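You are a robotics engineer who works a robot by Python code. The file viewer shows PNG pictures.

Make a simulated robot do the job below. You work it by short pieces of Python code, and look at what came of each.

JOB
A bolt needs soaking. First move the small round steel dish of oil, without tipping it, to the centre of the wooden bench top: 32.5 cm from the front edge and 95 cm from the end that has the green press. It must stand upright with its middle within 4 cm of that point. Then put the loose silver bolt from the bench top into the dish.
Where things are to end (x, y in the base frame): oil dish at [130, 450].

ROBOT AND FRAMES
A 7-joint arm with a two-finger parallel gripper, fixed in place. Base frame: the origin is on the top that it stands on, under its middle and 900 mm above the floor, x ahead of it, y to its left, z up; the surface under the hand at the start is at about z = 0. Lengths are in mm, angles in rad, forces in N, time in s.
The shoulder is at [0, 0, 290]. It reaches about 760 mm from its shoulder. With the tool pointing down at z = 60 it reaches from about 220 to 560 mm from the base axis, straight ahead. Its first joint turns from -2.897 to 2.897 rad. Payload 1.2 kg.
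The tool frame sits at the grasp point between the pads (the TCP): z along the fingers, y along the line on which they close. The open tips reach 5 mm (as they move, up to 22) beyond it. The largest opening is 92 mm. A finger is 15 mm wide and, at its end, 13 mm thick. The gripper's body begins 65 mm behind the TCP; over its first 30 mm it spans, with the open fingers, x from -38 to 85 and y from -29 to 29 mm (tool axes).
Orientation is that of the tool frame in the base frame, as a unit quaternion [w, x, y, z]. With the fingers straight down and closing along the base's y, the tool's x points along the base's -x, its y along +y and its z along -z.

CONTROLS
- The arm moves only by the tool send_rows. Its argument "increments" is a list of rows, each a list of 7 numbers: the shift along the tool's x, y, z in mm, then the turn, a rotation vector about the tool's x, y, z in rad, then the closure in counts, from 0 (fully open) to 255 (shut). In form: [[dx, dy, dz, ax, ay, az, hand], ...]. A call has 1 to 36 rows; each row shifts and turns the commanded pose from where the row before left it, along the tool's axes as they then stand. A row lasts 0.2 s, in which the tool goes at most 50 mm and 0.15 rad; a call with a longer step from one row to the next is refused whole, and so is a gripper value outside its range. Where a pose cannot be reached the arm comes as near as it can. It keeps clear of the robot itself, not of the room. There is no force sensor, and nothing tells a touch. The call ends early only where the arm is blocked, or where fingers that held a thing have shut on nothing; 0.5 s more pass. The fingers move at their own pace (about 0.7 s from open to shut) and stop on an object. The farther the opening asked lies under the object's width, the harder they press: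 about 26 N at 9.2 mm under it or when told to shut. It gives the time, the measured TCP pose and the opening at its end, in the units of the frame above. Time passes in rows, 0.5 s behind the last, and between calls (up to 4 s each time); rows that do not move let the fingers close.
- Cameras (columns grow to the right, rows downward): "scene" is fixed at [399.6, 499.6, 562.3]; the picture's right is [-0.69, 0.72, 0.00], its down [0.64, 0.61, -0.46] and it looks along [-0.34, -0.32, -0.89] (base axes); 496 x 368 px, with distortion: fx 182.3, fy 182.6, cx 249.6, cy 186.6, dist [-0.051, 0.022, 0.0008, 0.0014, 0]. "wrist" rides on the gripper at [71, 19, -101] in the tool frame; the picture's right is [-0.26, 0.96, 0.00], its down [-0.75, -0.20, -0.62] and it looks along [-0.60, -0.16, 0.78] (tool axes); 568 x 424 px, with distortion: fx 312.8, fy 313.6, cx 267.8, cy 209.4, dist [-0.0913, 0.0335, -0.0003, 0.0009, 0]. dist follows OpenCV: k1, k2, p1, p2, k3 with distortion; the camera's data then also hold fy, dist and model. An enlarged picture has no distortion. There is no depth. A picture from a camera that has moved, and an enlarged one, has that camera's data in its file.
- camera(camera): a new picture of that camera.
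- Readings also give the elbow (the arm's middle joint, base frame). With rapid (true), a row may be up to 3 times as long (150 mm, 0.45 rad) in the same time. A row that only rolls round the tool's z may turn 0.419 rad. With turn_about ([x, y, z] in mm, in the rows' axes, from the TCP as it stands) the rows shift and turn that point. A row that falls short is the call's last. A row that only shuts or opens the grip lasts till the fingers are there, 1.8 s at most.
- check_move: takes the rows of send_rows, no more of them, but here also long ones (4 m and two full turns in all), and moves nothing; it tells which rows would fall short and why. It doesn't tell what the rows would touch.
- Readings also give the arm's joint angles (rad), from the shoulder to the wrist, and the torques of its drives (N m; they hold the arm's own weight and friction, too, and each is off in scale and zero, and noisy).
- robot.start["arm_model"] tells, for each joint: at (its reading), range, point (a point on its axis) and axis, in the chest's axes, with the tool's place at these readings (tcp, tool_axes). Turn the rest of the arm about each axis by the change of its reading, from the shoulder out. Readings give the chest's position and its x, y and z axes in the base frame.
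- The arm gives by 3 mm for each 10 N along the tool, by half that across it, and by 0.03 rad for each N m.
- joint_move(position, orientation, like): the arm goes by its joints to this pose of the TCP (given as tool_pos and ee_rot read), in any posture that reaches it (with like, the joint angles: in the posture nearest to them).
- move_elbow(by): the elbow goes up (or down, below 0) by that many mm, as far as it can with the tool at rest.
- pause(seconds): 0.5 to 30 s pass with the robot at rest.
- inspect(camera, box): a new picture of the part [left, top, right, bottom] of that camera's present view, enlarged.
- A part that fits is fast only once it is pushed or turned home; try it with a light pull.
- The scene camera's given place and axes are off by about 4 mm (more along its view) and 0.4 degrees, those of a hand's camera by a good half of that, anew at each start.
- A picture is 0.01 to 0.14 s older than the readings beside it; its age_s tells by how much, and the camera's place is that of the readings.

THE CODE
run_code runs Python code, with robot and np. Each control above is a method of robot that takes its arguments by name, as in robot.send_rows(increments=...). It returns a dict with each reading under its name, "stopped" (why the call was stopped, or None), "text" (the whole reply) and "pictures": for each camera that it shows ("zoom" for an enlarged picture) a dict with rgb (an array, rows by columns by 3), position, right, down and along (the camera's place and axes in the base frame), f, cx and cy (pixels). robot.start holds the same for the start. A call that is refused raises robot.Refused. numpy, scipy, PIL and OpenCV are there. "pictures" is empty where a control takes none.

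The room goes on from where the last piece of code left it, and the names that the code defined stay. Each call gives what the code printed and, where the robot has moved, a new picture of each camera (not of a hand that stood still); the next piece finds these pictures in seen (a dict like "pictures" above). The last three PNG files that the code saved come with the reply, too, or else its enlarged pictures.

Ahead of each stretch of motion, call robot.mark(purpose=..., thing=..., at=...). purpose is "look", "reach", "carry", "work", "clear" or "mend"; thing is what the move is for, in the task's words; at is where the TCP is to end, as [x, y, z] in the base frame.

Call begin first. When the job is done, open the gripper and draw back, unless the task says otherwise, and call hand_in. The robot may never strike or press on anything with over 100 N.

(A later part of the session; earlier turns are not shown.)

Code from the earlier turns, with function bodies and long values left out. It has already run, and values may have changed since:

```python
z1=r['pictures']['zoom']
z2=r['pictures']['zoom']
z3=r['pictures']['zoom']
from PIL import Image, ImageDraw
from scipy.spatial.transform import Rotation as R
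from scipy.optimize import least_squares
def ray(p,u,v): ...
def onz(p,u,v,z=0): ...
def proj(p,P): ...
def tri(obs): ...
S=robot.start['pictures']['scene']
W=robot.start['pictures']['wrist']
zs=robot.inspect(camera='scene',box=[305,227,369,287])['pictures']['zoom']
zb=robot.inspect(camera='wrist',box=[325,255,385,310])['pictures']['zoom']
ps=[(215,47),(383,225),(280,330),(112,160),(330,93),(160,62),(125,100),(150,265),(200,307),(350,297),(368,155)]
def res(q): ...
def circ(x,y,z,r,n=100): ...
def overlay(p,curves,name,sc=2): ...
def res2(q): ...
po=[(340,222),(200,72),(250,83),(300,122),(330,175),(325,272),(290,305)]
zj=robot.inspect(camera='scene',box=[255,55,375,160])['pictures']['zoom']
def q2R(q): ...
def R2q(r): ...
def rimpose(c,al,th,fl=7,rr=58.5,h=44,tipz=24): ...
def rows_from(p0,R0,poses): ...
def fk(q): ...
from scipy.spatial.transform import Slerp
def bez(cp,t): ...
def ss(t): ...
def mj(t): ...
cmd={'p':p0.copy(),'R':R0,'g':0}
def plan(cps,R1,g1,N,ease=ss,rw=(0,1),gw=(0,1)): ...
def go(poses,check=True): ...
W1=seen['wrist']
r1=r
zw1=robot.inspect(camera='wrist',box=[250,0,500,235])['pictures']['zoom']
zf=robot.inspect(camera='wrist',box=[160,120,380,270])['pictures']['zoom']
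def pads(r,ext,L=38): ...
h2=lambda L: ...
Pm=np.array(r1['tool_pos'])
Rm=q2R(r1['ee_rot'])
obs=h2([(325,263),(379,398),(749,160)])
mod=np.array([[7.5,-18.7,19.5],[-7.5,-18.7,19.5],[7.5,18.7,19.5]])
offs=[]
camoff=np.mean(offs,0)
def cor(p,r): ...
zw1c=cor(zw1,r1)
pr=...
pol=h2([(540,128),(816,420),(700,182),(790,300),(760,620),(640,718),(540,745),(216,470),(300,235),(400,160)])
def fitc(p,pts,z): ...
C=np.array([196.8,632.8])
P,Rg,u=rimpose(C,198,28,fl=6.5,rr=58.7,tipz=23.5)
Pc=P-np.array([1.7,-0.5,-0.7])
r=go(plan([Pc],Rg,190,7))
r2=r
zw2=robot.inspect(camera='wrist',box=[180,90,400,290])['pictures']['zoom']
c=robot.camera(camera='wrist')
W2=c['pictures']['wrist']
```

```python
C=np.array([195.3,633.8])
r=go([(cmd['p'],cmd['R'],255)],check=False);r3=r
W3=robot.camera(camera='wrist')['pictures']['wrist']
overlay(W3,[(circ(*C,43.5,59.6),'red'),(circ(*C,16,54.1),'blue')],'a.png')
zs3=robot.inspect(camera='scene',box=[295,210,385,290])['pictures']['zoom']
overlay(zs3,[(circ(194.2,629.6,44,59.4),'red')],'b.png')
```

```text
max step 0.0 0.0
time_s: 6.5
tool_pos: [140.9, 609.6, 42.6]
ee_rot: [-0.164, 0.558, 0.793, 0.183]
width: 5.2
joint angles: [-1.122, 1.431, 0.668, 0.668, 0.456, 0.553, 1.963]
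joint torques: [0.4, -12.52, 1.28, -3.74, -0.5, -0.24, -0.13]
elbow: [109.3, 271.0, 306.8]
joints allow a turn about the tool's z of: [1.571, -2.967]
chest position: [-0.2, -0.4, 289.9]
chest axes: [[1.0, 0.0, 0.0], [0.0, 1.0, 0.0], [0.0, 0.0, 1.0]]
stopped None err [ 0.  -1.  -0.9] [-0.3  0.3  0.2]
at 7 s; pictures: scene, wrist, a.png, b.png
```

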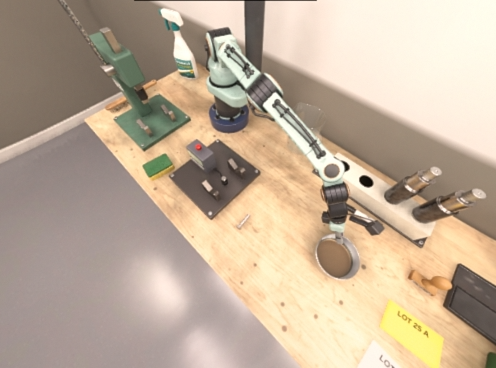

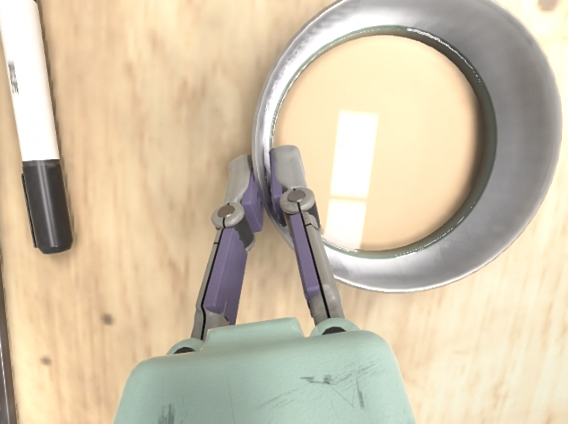

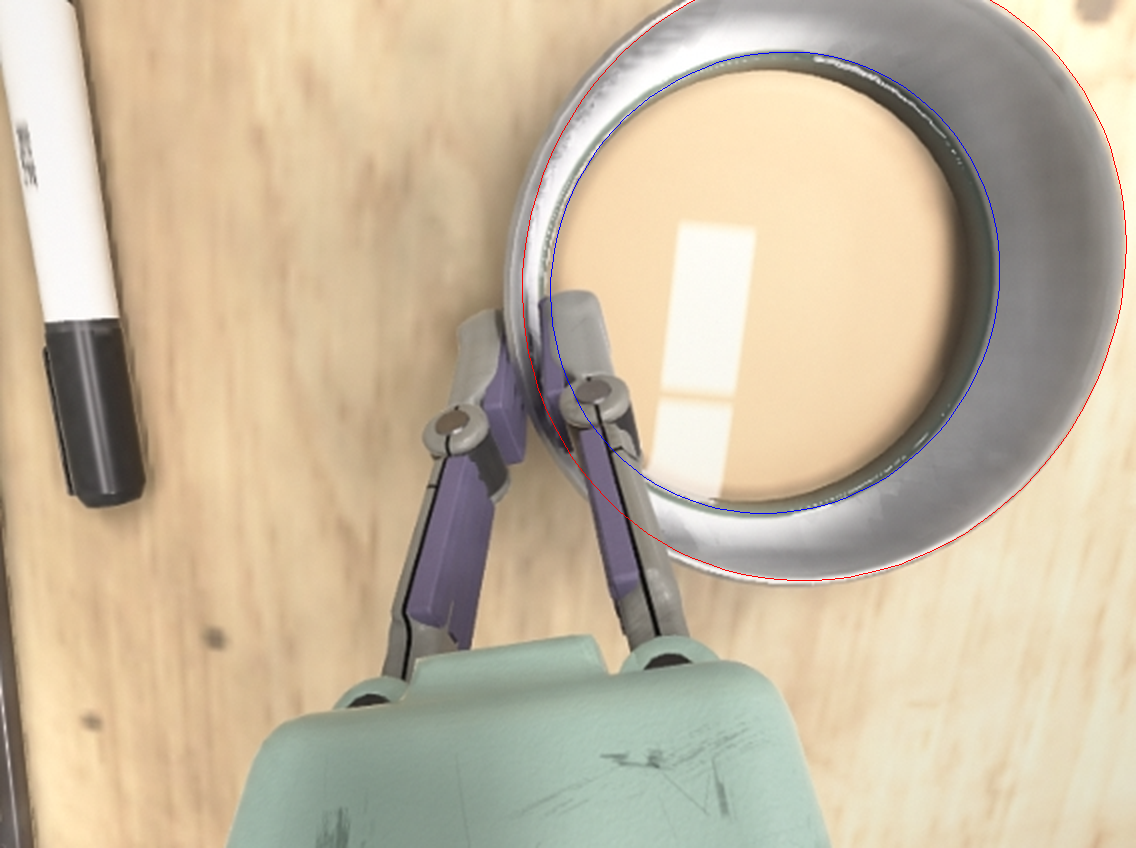

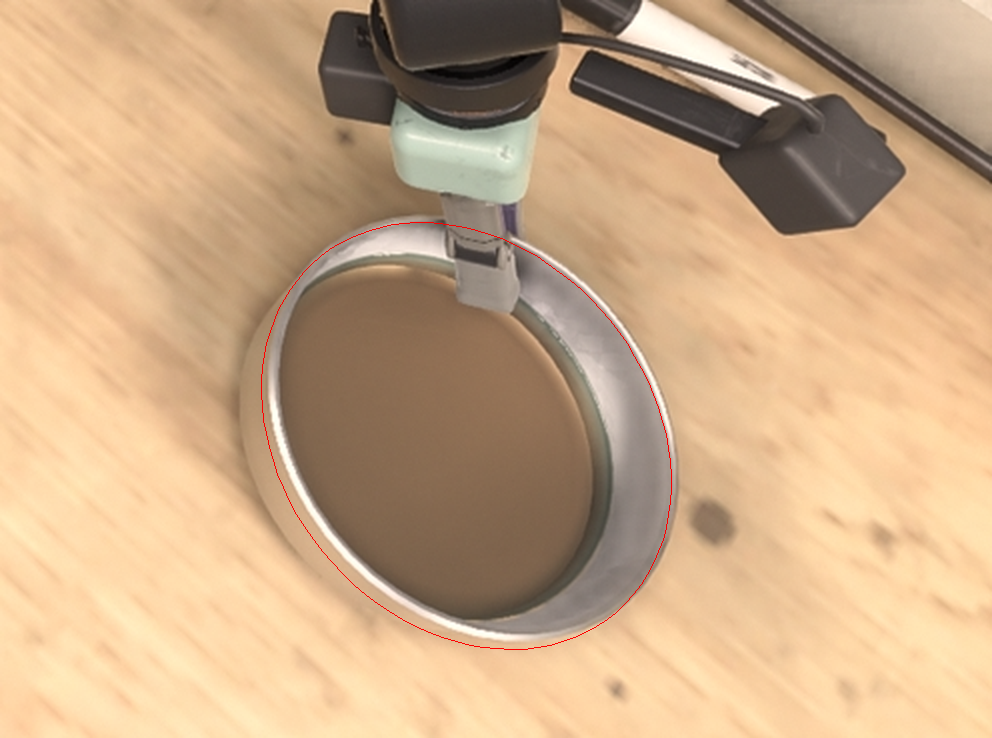

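```python
Pg=cmd['p'].copy()
Pd=Pg+[130-C[0]+1.5,450-C[1]+0.5,0]
robot.mark(purpose='carry',thing='oil dish',at=[float(a) for a in Pd])
r=go(plan([Pg+[0,0,12],Pg+[-2,-6,20]],Rg,255,6,ease=mj));r4=r
W4=robot.camera(camera='wrist')['pictures']['wrist']
zs4=robot.inspect(camera='scene',box=[295,205,385,285])['pictures']['zoom']
C4=C+[-3.5,-6.5]
overlay(W4,[(circ(*C4,63.5,59.6),'red'),(circ(*C4,36,54.1),'blue')],'a.png')
overlay(zs4,[(circ(*(C4+[-1,-4]),64,59.4),'red')],'b.png')
```

```text
max step 6.2 0.0
time_s: 8.1
tool_pos: [139.0, 603.7, 62.4]
ee_rot: [-0.165, 0.557, 0.793, 0.184]
width: 5.2
joint angles: [-1.082, 1.356, 0.7, 0.787, 0.476, 0.513, 1.974]
joint torques: [0.04, -14.44, 1.99, -3.64, -0.67, -0.28, -0.13]
elbow: [118.2, 265.5, 330.7]
joints allow a turn about the tool's z of: [2.269, -2.967]
chest position: [-0.2, -0.4, 289.9]
chest axes: [[1.0, 0.0, 0.0], [0.0, 1.0, 0.0], [0.0, 0.0, 1.0]]
stopped None err [ 0.1 -0.9 -1.1] [-0.1  0.3  0.3]
at 8 s; pictures: scene, wrist, a.png, b.png
```

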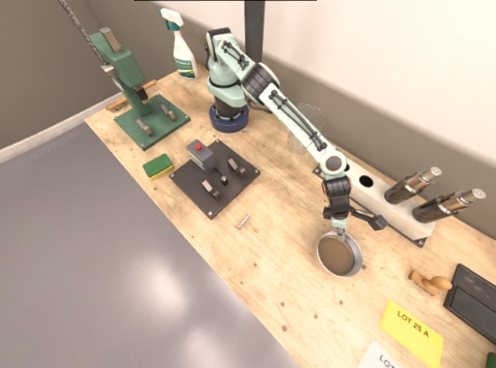

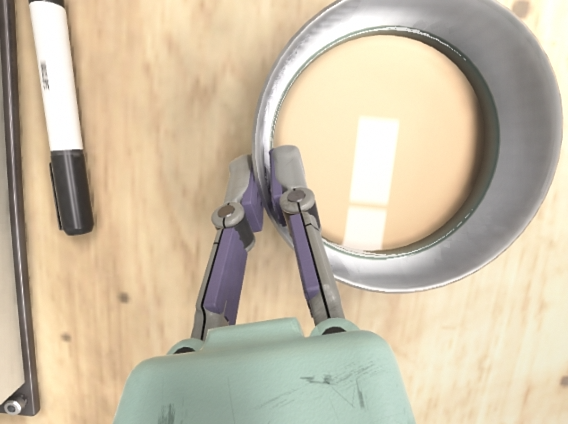

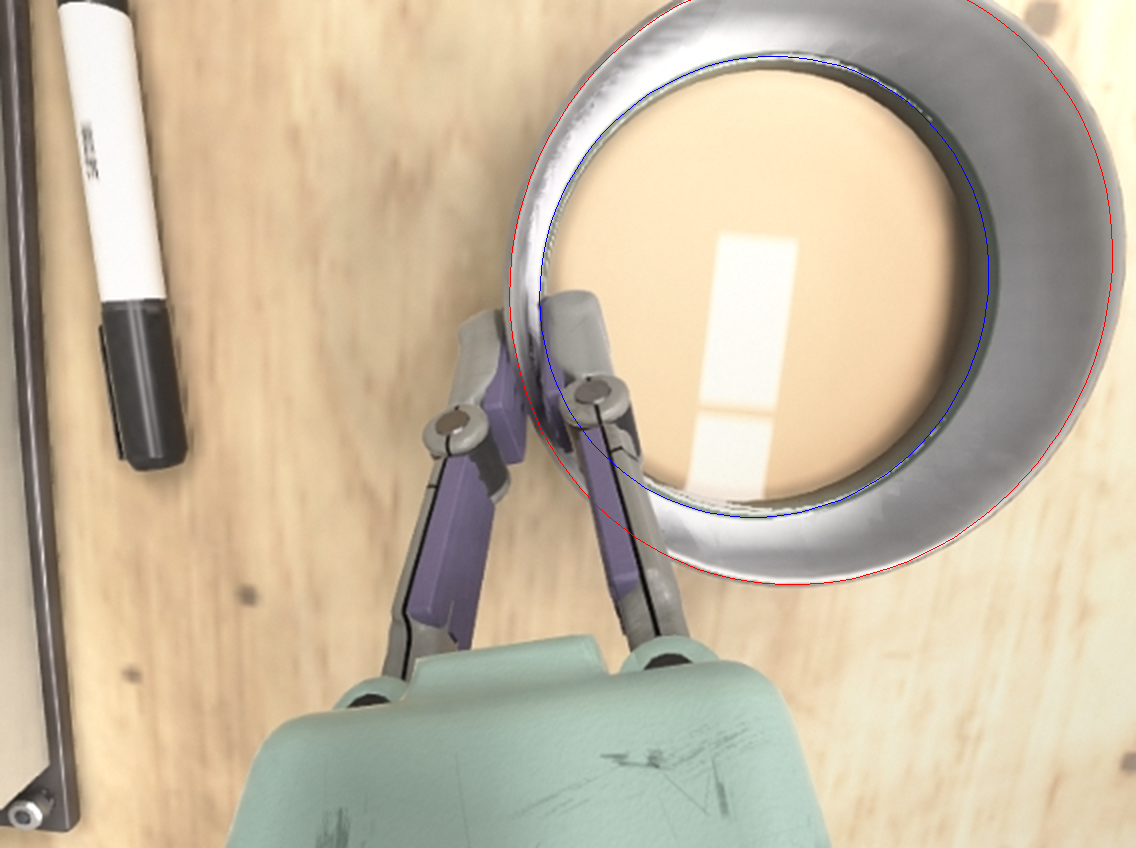

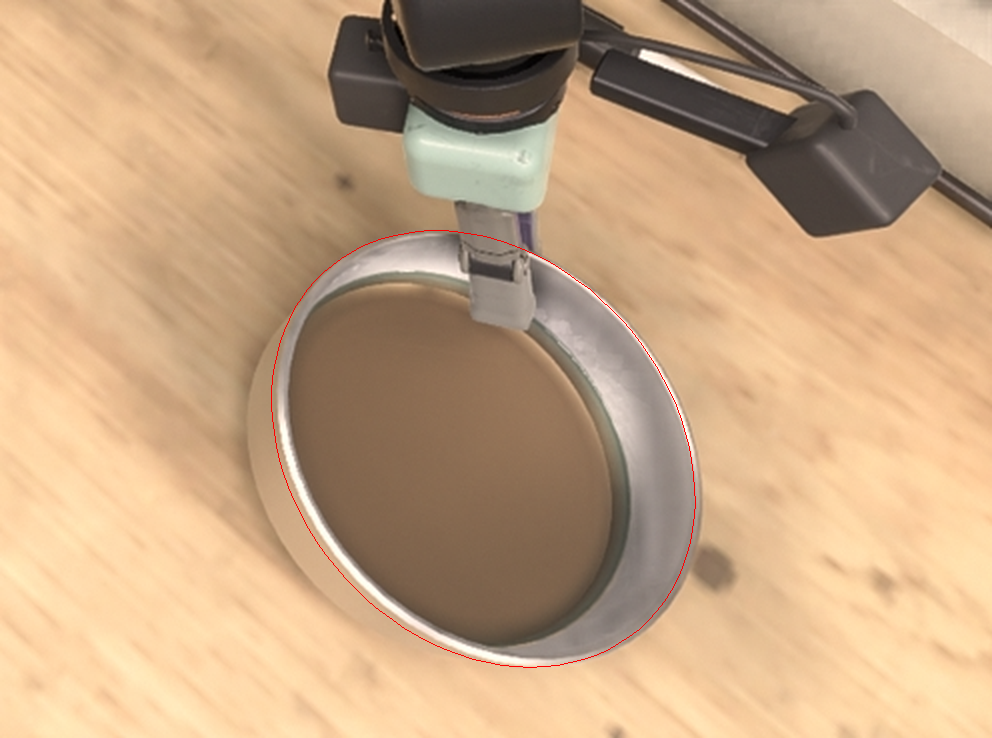

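```python
a_=h2([(504,290),(1125,250),(800,586),(670,6),(995,0),(550,130),(1090,110),(1080,430),(950,548),(580,494),(680,560)])
b_=h2([(430,230),(702,490),(540,666),(274,395),(640,325),(330,272),(330,560),(430,640),(660,612),(560,265)])
zs4c=dict(zs4);zs4c['position']=zs4['position']+[1.1,4.2,-0.5]
def rimres(q,sets,rad=59.6):
    c=q[:3];n=R.from_rotvec([q[3],q[4],0]).apply([0,0,1]);o=[]
    for p,pts,w in sets:
        for u_,v_ in pts:
            d=ray(p,u_,v_);X=p['position']+d*((c-p['position'])@n)/(d@n);o.append(w*(np.linalg.norm(X-c)-rad))
    return o
for sets in ([(W4,a_,1)],[(W4,a_,1),(zs4c,b_,0.7)],[(zw1,pr,1)],[(zs,ps,1)],[(zs4,b_,1)]):
    f=least_squares(rimres,[*C4,55,0,0],args=(sets,));print(f.x[:3],np.degrees(f.x[3:]),np.abs(f.fun).max().round(2))
```

```text
[190.7 627.8  64.9] [-0.6 -3.2] 0.78
[191.7 627.8  66.2] [-0.4 -0.2] 1.26
[194.3 634.2  45.6] [-1.6  0.1] 0.71
[192.9 630.6  40.1] [-1.6  2.5] 0.82
[187.8 625.4  58.9] [1.5 3.5] 0.81
at 8 s; pictures: none, as the robot has not moved
```

```python
t_=np.array([np.cos(np.radians(108)),np.sin(np.radians(108)),0])
Rd=R.from_rotvec(t_*np.radians(1.2))*Rg
Pd=np.array([cmd['p'][0]+130-191.5,cmd['p'][1]+450-627.8,Pg[2]-0.5])
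robot.mark(purpose='carry',thing='oil dish',at=[float(a) for a in Pd])
A=cmd['p'].copy();N=20;poses=[];sl=Slerp([0,1],R.concatenate([Rg,Rd]))
for i in range(1,N+1):
    s_=float(mj(i/16));p=A+(Pd-A)*s_
    p[2]=A[2]+(Pd[2]-A[2])*float(mj((i-11)/9))
    poses.append((p,sl(s_),255))
r=go(poses);r5=r
W5=robot.camera(camera='wrist')['pictures']['wrist']
overlay(W5,[(circ(130,450,43.5,59.6),'red'),(circ(130,450,16,54.1),'blue')],'a.png')
zs5=robot.inspect(camera='scene',box=[255,160,345,235])['pictures']['zoom']
overlay(zs5,[(circ(129,446,44,59.4),'red'),(circ(129,446,0,54),'blue')],'b.png')
```

```text
max step 21.8 0.002
time_s: 12.3
tool_pos: [77.7, 424.6, 43.4]
ee_rot: [-0.167, 0.561, 0.791, 0.179]
width: 5.2
joint angles: [-0.681, 1.061, 0.86, 1.995, 0.426, -0.169, 2.246]
joint torques: [0.26, -9.62, 2.82, -1.61, -0.42, -0.31, -0.09]
elbow: [186.3, 184.9, 412.4]
joints allow a turn about the tool's z of: [0.873, -5.411]
chest position: [-0.2, -0.4, 289.9]
chest axes: [[1.0, 0.0, 0.0], [0.0, 1.0, 0.0], [0.0, 0.0, 1.0]]
stopped None err [ 0.3 -2.2  0.4] [-0.1 -0.2 -0.1]
at 12 s; pictures: scene, wrist, a.png, b.png
```

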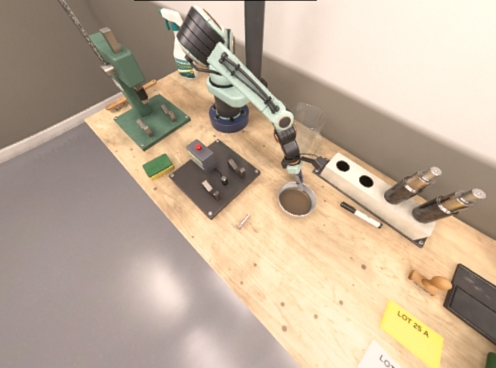

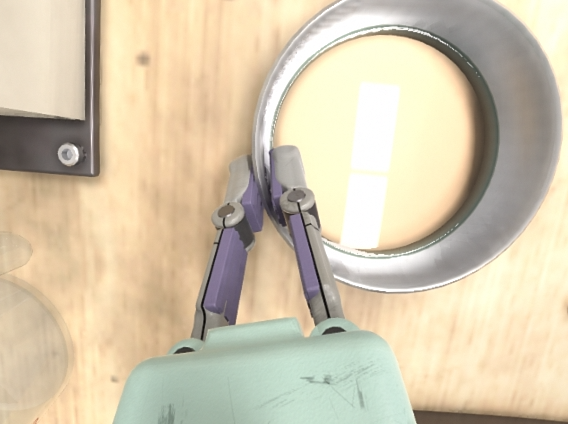

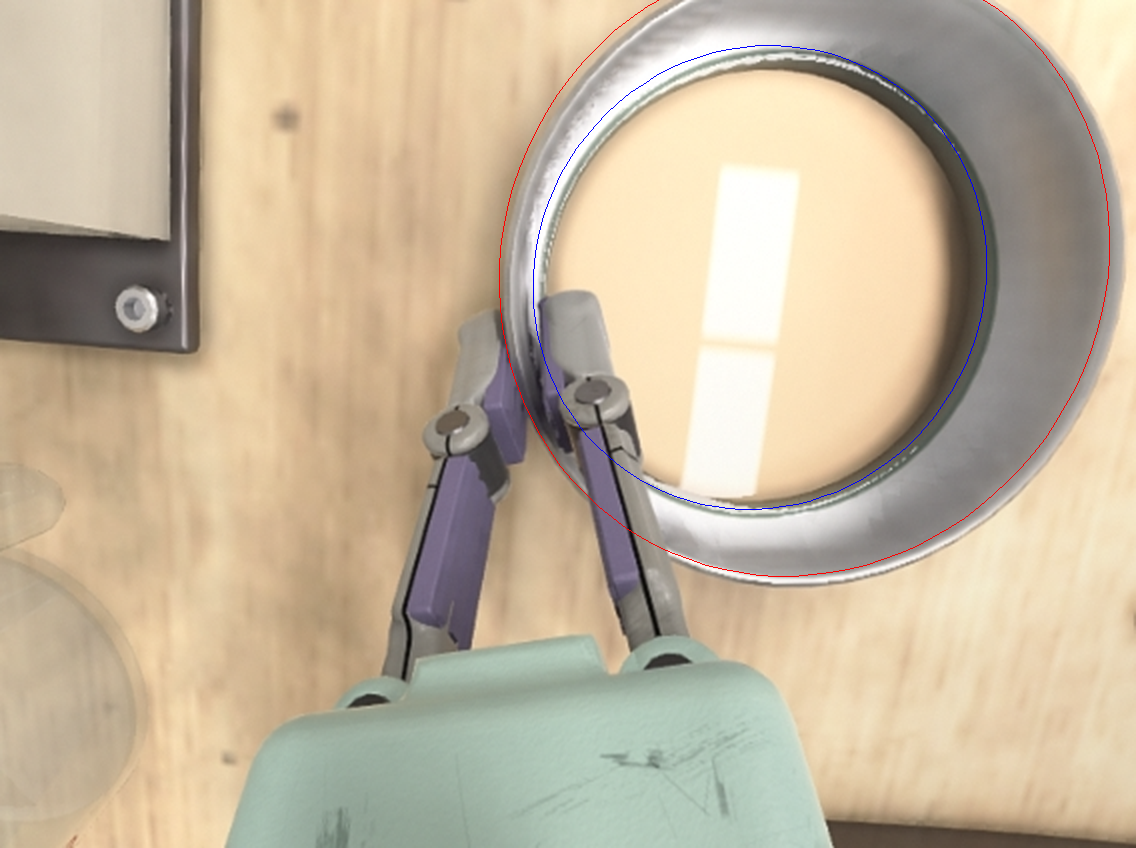

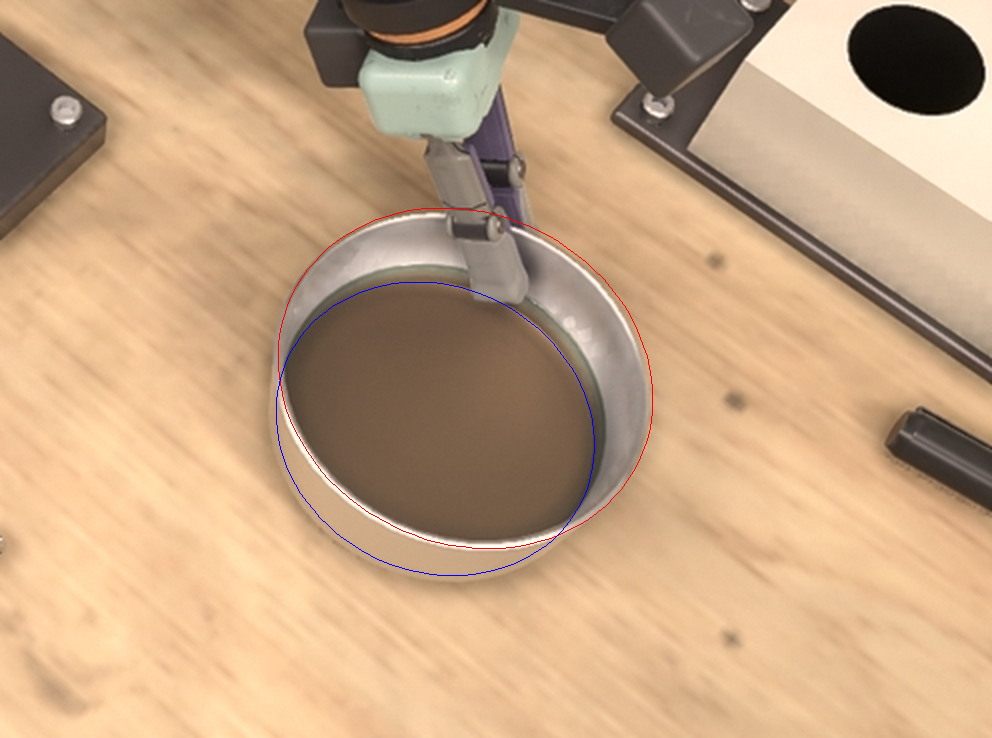

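```python
for rr_ in (r2,r3,r4,r5): print(fk(rr_['joint angles'])[0],rr_['tool_pos'],rr_['joint torques'])
for w_,rr_ in ((W2,r2),(W3,r3),(W5,r5)): print(w_['position']-q2R(rr_['ee_rot']).apply([71,19.3,-100.7]))
print(onz(zb,242,128,4),onz(zb,292,287,6.5))
zb2=robot.inspect(camera='scene',box=[213,195,273,245])['pictures']['zoom']
print(onz(z2,259,145,4),onz(z2,209,207,6.5))
zd=robot.inspect(camera='scene',box=[265,185,320,230])['pictures']['zoom']
```

```text
[141.2 609.7  42.8] [141.2, 609.8, 42.6] [-0.5, -12.22, 1.36, -3.4, -0.57, -0.13, -0.04]
[141.8 609.4  42.5] [140.9, 609.6, 42.6] [0.4, -12.52, 1.28, -3.74, -0.5, -0.24, -0.13]
[139.7 604.2  62.2] [139.0, 603.7, 62.4] [0.04, -14.44, 1.99, -3.64, -0.67, -0.28, -0.13]
[ 78.6 424.6  42.7] [77.7, 424.6, 43.4] [0.26, -9.62, 2.82, -1.61, -0.42, -0.31, -0.09]
[141.8 610.2  42.2]
[140.2 609.6  42.1]
[ 79.7 424.8  42.5]
[259.7 365.6   4. ] [316.6 370.8   6.5]
[262.9 366.6   4. ] [314.8 372.7   6.5]
at 12 s; pictures: 042_zoom.png, 043_zoom.png
```

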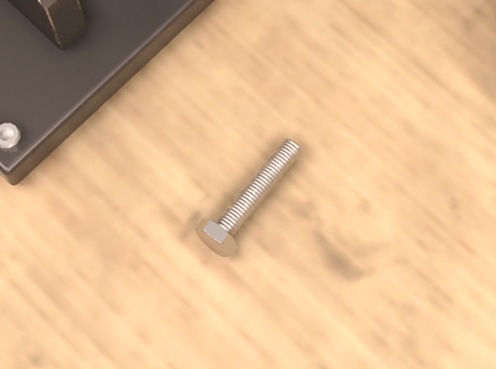

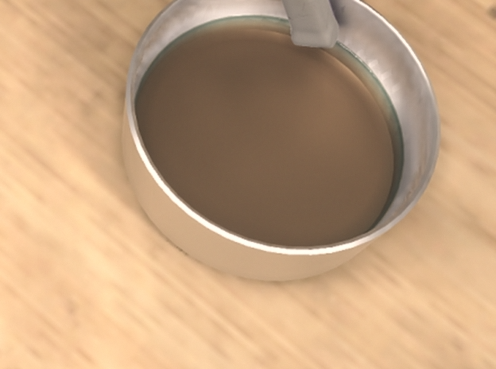

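```python
up=cmd['p']+u*35-Rd.apply([0,0,15])
robot.mark(purpose='clear',thing='oil dish',at=[float(a) for a in up])
first=[(cmd['p'],cmd['R'],183)];cmd['g']=183
r=go(first+plan([up],Rd,183,5))
if r and not r['stopped']:
    B=np.array([293.5,369.6]);yaw=np.radians(6)
    def down(yaw): return R.from_rotvec([0,0,yaw])*R.from_matrix(np.diag([-1.,1,-1]))
    Rb=down(yaw);preb=np.array([*B,68])
    robot.mark(purpose='reach',thing='loose silver bolt',at=[float(B[0]),float(B[1]),24.0])
    r=go(plan([up+[30,-10,35],preb+[-10,0,70],preb],Rb,172,15));r6=r
    W6=robot.camera(camera='wrist')['pictures']['wrist']
    uv=proj(W6,[*B,4])[0];print(uv)
    zb6=robot.inspect(camera='wrist',box=[int(uv[0]-70),int(uv[1]-60),int(uv[0]+70),int(uv[1]+55)])['pictures']['zoom']
```

```text
max step 14.4 0.0
time_s: 14.3
tool_pos: [74.7, 417.6, 90.4]
ee_rot: [-0.167, 0.561, 0.791, 0.179]
width: 25.8
joint angles: [-0.634, 0.913, 0.939, 2.063, 0.442, -0.075, 2.318]
joint torques: [0.54, -8.17, 2.64, -1.81, -0.4, -0.13, 0.01]
elbow: [180.7, 160.5, 451.6]
joints allow a turn about the tool's z of: [0.698, -5.411]
chest position: [-0.2, -0.4, 289.9]
chest axes: [[1.0, 0.0, 0.0], [0.0, 1.0, 0.0], [0.0, 0.0, 1.0]]
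stopped None err [ 0.1 -0.9 -0.6] [-0.1 -0.2 -0.1]
max step 25.0 0.141
time_s: 17.8
tool_pos: [294.3, 367.8, 67.6]
ee_rot: [-0.002, -0.053, 0.999, -0.001]
width: 29.0
joint angles: [-0.759, 0.995, 0.297, 1.349, 0.354, 0.792, 0.56]
joint torques: [-0.48, -10.39, 0.63, -3.31, -0.06, 0.05, -0.08]
elbow: [181.7, 183.3, 422.5]
joints allow a turn about the tool's z of: [2.967, -4.538]
chest position: [-0.2, -0.4, 289.9]
chest axes: [[1.0, 0.0, 0.0], [0.0, 1.0, 0.0], [0.0, 0.0, 1.0]]
stopped None err [ 0.8 -1.8 -0.4] [-0.1  0.2  0.1]
[269.5 130.7]
at 18 s; pictures: scene, wrist, 049_zoom.png
```

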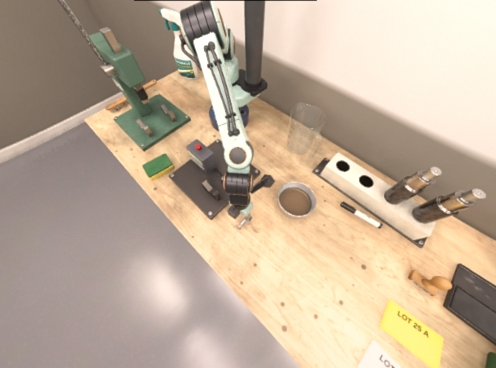

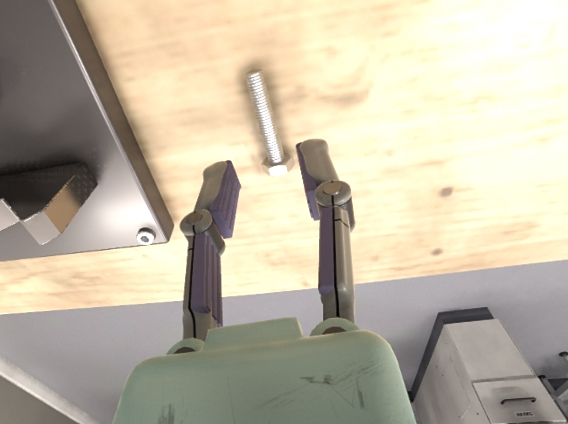

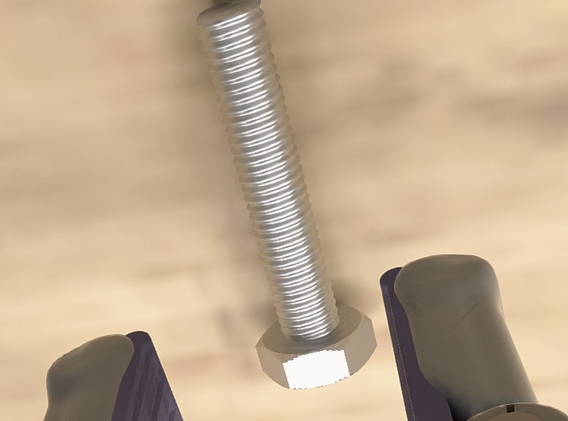

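```python
T_=onz(zb6,229,10,5);H_=onz(zb6,312,325,8)
print(T_,H_,np.degrees(np.arctan2(*(H_-T_)[1::-1])))
print('dia',np.linalg.norm(onz(zb6,237,185,6)-onz(zb6,302,170,6)),'head',np.linalg.norm(onz(zb6,256,347,8)-onz(zb6,371,319,8)))
print(tri([(zb6,229,10),(zb,242,128)]),tri([(zb6,229,10),(zb2,292,146)]))
print('head top',tri([(zb6,315,369),(zb,298,310)]),tri([(zb6,315,369),(zb2,215,231)]))
print('screw',tri([(W6,145,237),(zb2,6,134)]))
print('knots',onz(W6,446,191),onz(W6,436,252), tri([(W6,446,191),(S,255,264.3)]),tri([(W6,436,252),(S,241.3,282.5)]))
print(fk(r6['joint angles'])[0],W6['position']-q2R(r6['ee_rot']).apply([71,19.3,-100.7]))
zs6=robot.inspect(camera='scene',box=[262,172,332,227])['pictures']['zoom']
overlay(zs6,[(circ(130,450,44,59.4),'red')],'a.png')
```

```text
[260.5 366.8   5. ] [309.4 371.3   8. ] 5.283711088337006
dia 10.09010121279215 head 19.420602441451628
(array([261.1, 366.2,   2.8]), [np.float64(0.4526999296376965), np.float64(0.4526999296375425)]) (array([262.3, 365.7,  -1.5]), [np.float64(0.5739479746793754), np.float64(0.5739479746792343)])
head top (array([313.7, 370.8,  14.8]), [np.float64(0.23972779051630896), np.float64(0.2397277905163225)]) (array([314.7, 371. ,  12.9]), [np.float64(0.02480585793650003), np.float64(0.024805857936444686)])
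screw (array([347.6, 277.5,  19.1]), [np.float64(0.8141835852683166), np.float64(0.8141835852682947)])
knots [355.7 480.4   0. ] [416.  484.1   0. ] (array([357.1, 480.9,  -1.4]), [np.float64(0.4458666846650861), np.float64(0.4458666846651927)]) (array([418.1, 485.2,  -1.8]), [np.float64(0.025608024743623444), np.float64(0.02560802474369653)])
[293.5 368.3  67.8] [292.3 369.   68.1]
at 18 s; pictures: a.png
```

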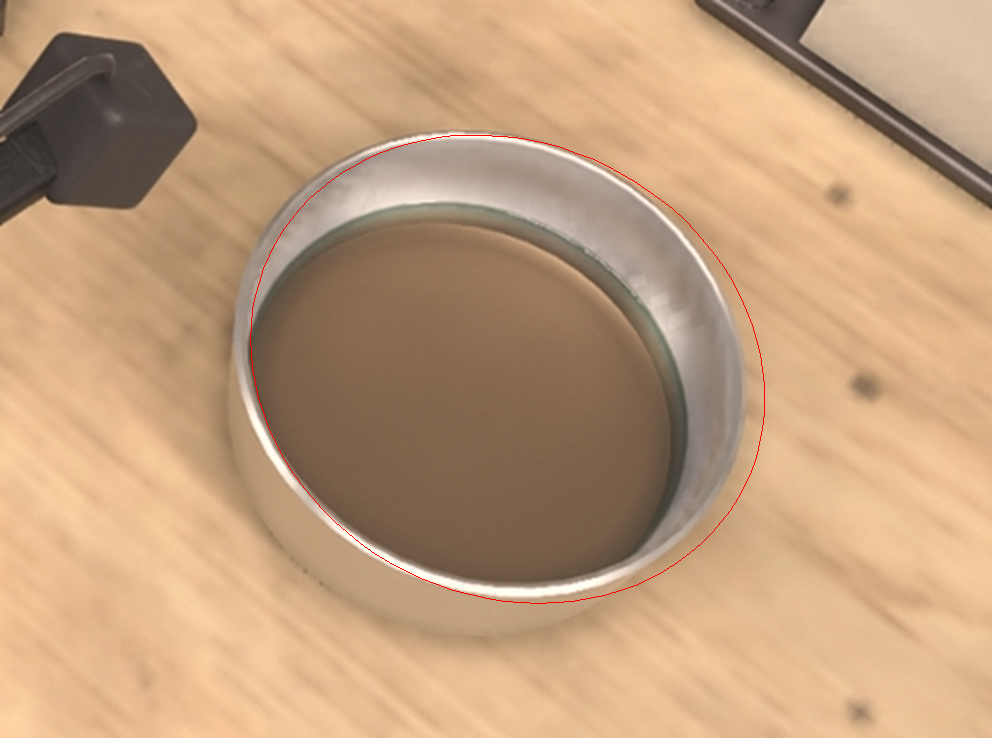

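```python
Gb=np.array([294.5,370.5,23.8])
robot.mark(purpose='reach',thing='loose silver bolt',at=[float(a) for a in Gb])
r=go(plan([Gb],Rb,185,6)+[(Gb,Rb,185),(Gb,Rb,255)]);r7=r
print(fk(r7['joint angles'])[0])
zb7=robot.inspect(camera='wrist',box=[185,90,355,250])['pictures']['zoom']
```

```text
max step 10.6 0.0
time_s: 20.0
tool_pos: [293.5, 369.1, 22.8]
ee_rot: [0.001, -0.053, 0.999, 0.002]
width: 9.8
joint angles: [-0.764, 1.098, 0.29, 1.325, 0.339, 0.703, 0.567]
joint torques: [-0.11, -11.14, 0.85, -2.8, -0.06, 0.02, -0.04]
elbow: [192.1, 193.0, 394.3]
joints allow a turn about the tool's z of: [3.142, -4.712]
chest position: [-0.2, -0.4, 289.9]
chest axes: [[1.0, 0.0, 0.0], [0.0, 1.0, 0.0], [0.0, 0.0, 1.0]]
stopped None err [-1.  -1.4 -1. ] [ 0.2 -0.1  0.1]
[293.9 369.6  24.1]
at 20 s; pictures: scene, wrist, 054_zoom.png
```

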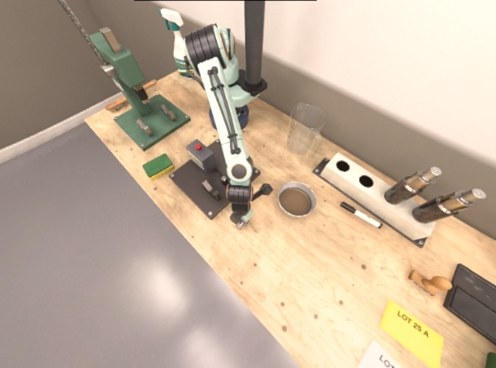

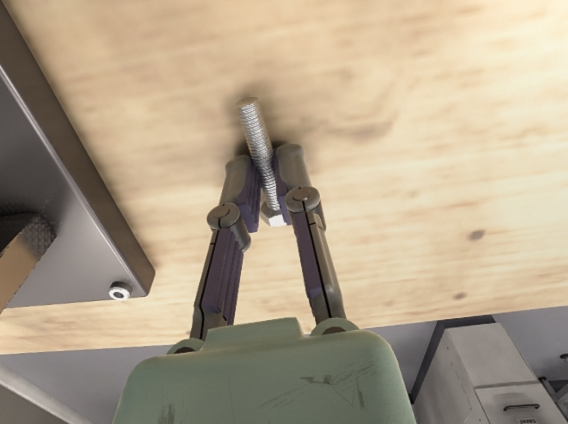

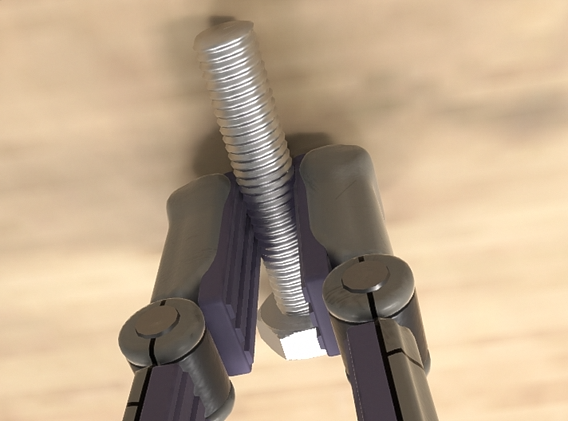

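```python
D=np.array([132,448.5]);E=np.array([137.5,450,39.5])
poses=plan([Gb+[0,0,100],E+[0,0,100],E],Rb,255,15)
lo=99
for (pa,_,_),(pb_,_,_) in zip(poses[:-1],poses[1:]):
    for k in np.linspace(0,1,8):
        p=pa+(pb_-pa)*k
        for o in ([34,0,24],[-23,9,24],[-23,-9,24],[0,18,22],[0,-18,22]):
            X=p+Rb.apply(o);lo=min(lo,np.hypot(np.linalg.norm(X[:2]-D)-58,max(0,X[2]-44)))
print('least rim clearance',lo)
if lo>15:
    robot.mark(purpose='carry',thing='loose silver bolt',at=[float(a) for a in E])
    r=go(poses);r8=r;print(fk(r8['joint angles'])[0])
    z8=robot.inspect(camera='scene',box=[262,172,332,227])['pictures']['zoom']
```

```text
least rim clearance 19.275834363634406
max step 25.8 0.0
time_s: 23.6
tool_pos: [137.1, 448.4, 38.2]
ee_rot: [-0.001, -0.053, 0.999, -0.001]
width: 9.8
joint angles: [-1.075, 1.084, 0.428, 1.332, 0.497, 0.703, 0.841]
joint torques: [0.58, -11.73, 1.41, -2.69, -0.1, -0.02, 0.02]
elbow: [116.7, 243.6, 398.6]
joints allow a turn about the tool's z of: [2.618, -2.269]
chest position: [-0.2, -0.4, 289.9]
chest axes: [[1.0, 0.0, 0.0], [0.0, 1.0, 0.0], [0.0, 0.0, 1.0]]
stopped None err [-0.4 -1.6 -1.3] [-0.1  0.1  0.1]
[137.4 449.2  38.8]
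at 24 s; pictures: scene, wrist, 058_zoom.png
```

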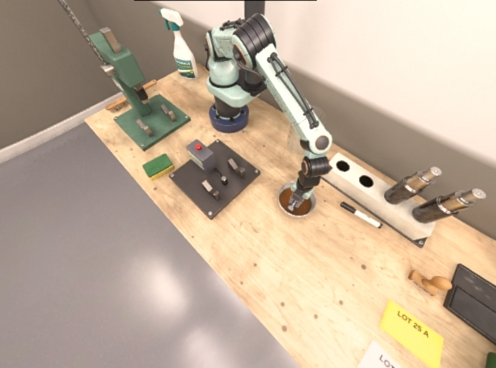

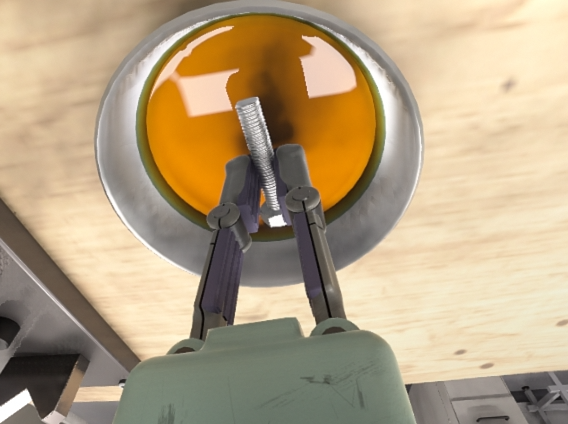

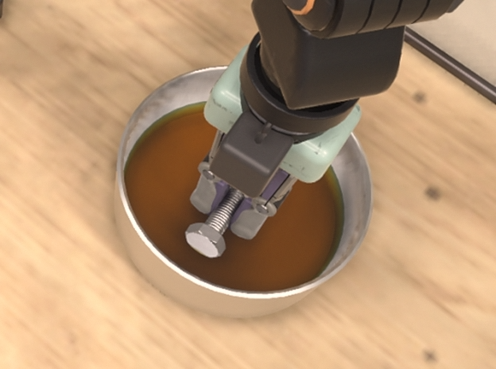

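```python
F=E+[0,0,125]
robot.mark(purpose='clear',thing='loose silver bolt',at=[float(a) for a in F])
first=[(cmd['p'],cmd['R'],180)];cmd['g']=180
r=go(first+plan([F],Rb,0,9,gw=(0.5,1.0)));r9=r
z9=robot.inspect(camera='scene',box=[262,172,332,227])['pictures']['zoom']
W9=robot.camera(camera='wrist')['pictures']['wrist']
zw9=robot.inspect(camera='wrist',box=[160,0,370,170])['pictures']['zoom']
```

```text
max step 20.7 0.0
time_s: 26.4
tool_pos: [137.2, 448.3, 164.6]
ee_rot: [-0.001, -0.053, 0.999, 0.001]
width: 91.7
joint angles: [-1.079, 0.817, 0.429, 1.325, 0.562, 0.97, 0.798]
joint torques: [-0.49, -10.83, 0.71, -3.64, 0.02, 0.1, -0.09]
elbow: [96.2, 210.0, 469.0]
joints allow a turn about the tool's z of: [2.618, -2.443]
chest position: [-0.2, -0.4, 289.9]
chest axes: [[1.0, 0.0, 0.0], [0.0, 1.0, 0.0], [0.0, 0.0, 1.0]]
stopped None err [-0.3 -1.7  0.1] [0.1 0.1 0.1]
at 26 s; pictures: scene, wrist, 062_zoom.png, 064_zoom.png
```

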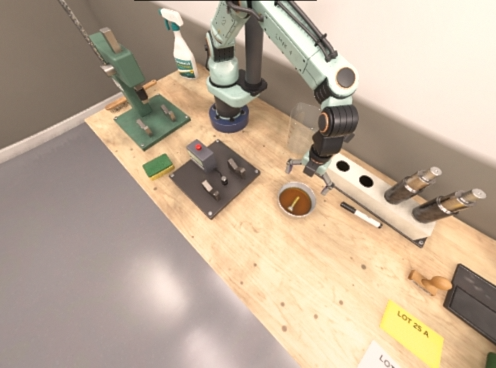

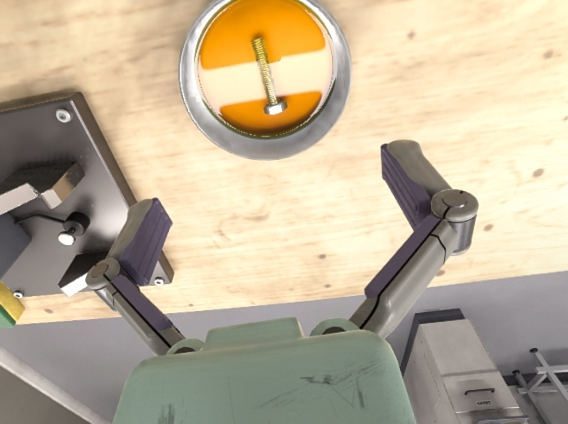

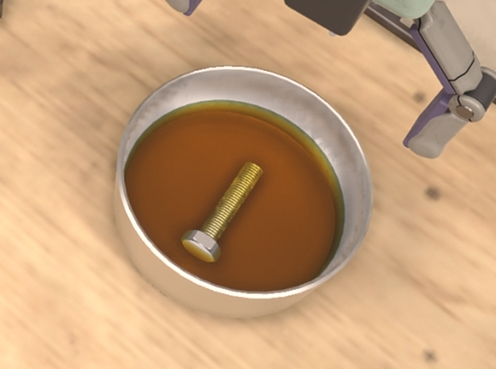

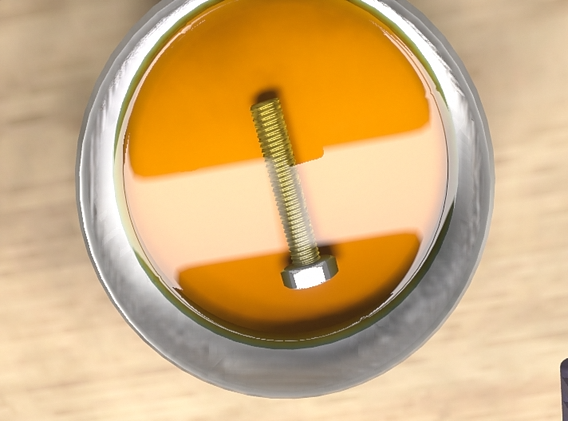

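```python
print('wrist',fitc(zw9,[(76,190),(494,185),(290,398),(110,65),(460,60),(130,322),(440,322),(160,2),(410,2)],43.5))
print('scene',fitc(z9,[(116,172),(373,200),(228,66),(265,298),(150,94),(335,108),(165,258),(345,260)],44))
S9=robot.camera(camera='scene')['pictures']['scene']
Image.fromarray(np.hstack([S['rgb'],S9['rgb']])).resize((1984,736),Image.LANCZOS).save('a.png')
zj9=robot.inspect(camera='scene',box=[255,55,375,160])['pictures']['zoom']
Image.fromarray(np.hstack([zj['rgb'],zj9['rgb']])).save('b.png')
Image.fromarray(robot.inspect(camera='scene',box=[240,170,400,295])['pictures']['zoom']['rgb']).save('c.png')
```

```text
wrist (array([128.9, 447.8,  59.3]), np.float64(0.66))
scene (array([131.2, 446. ,  58.9]), np.float64(1.11))
at 26 s; pictures: a.png, b.png, c.png
```

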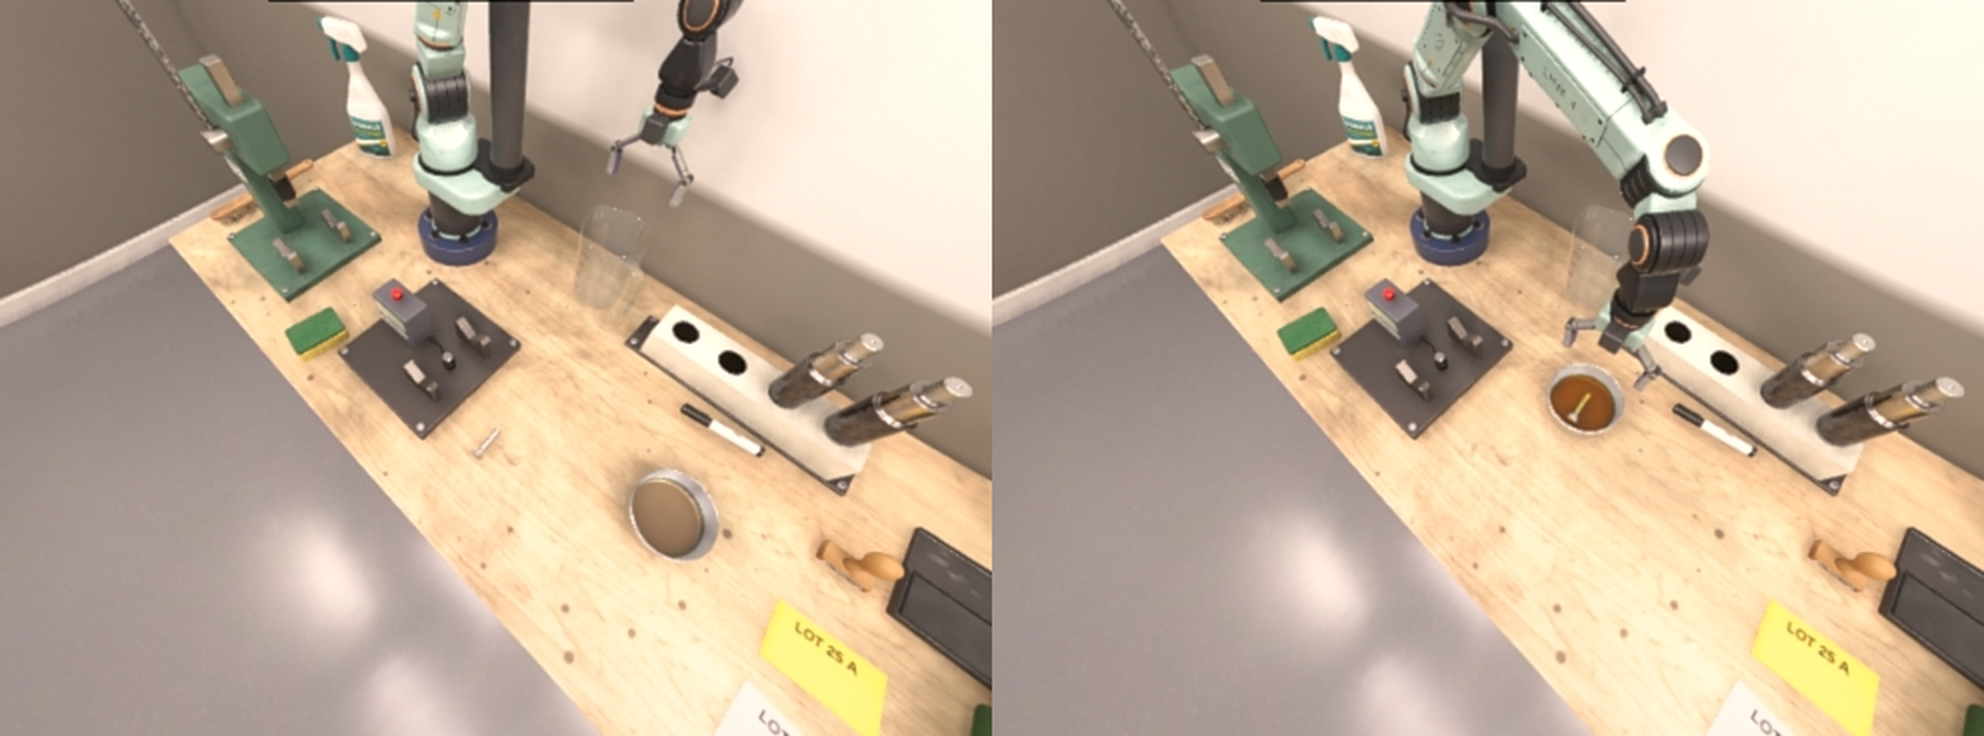

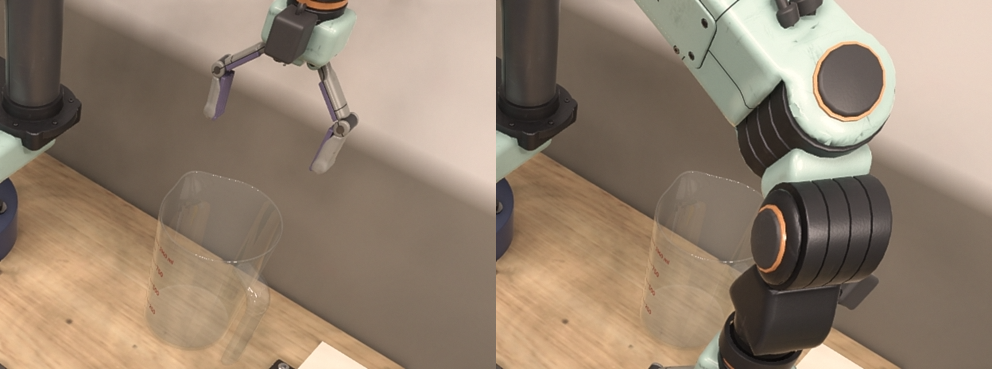

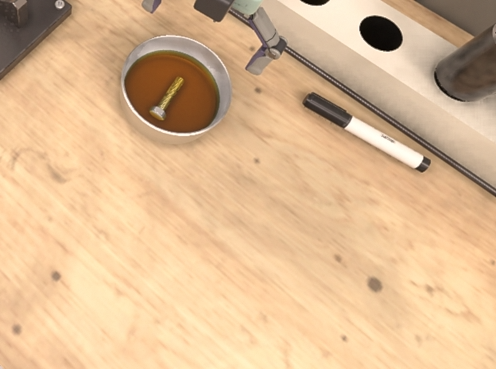

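Request:
hand_in()

```text
Handed in.
```

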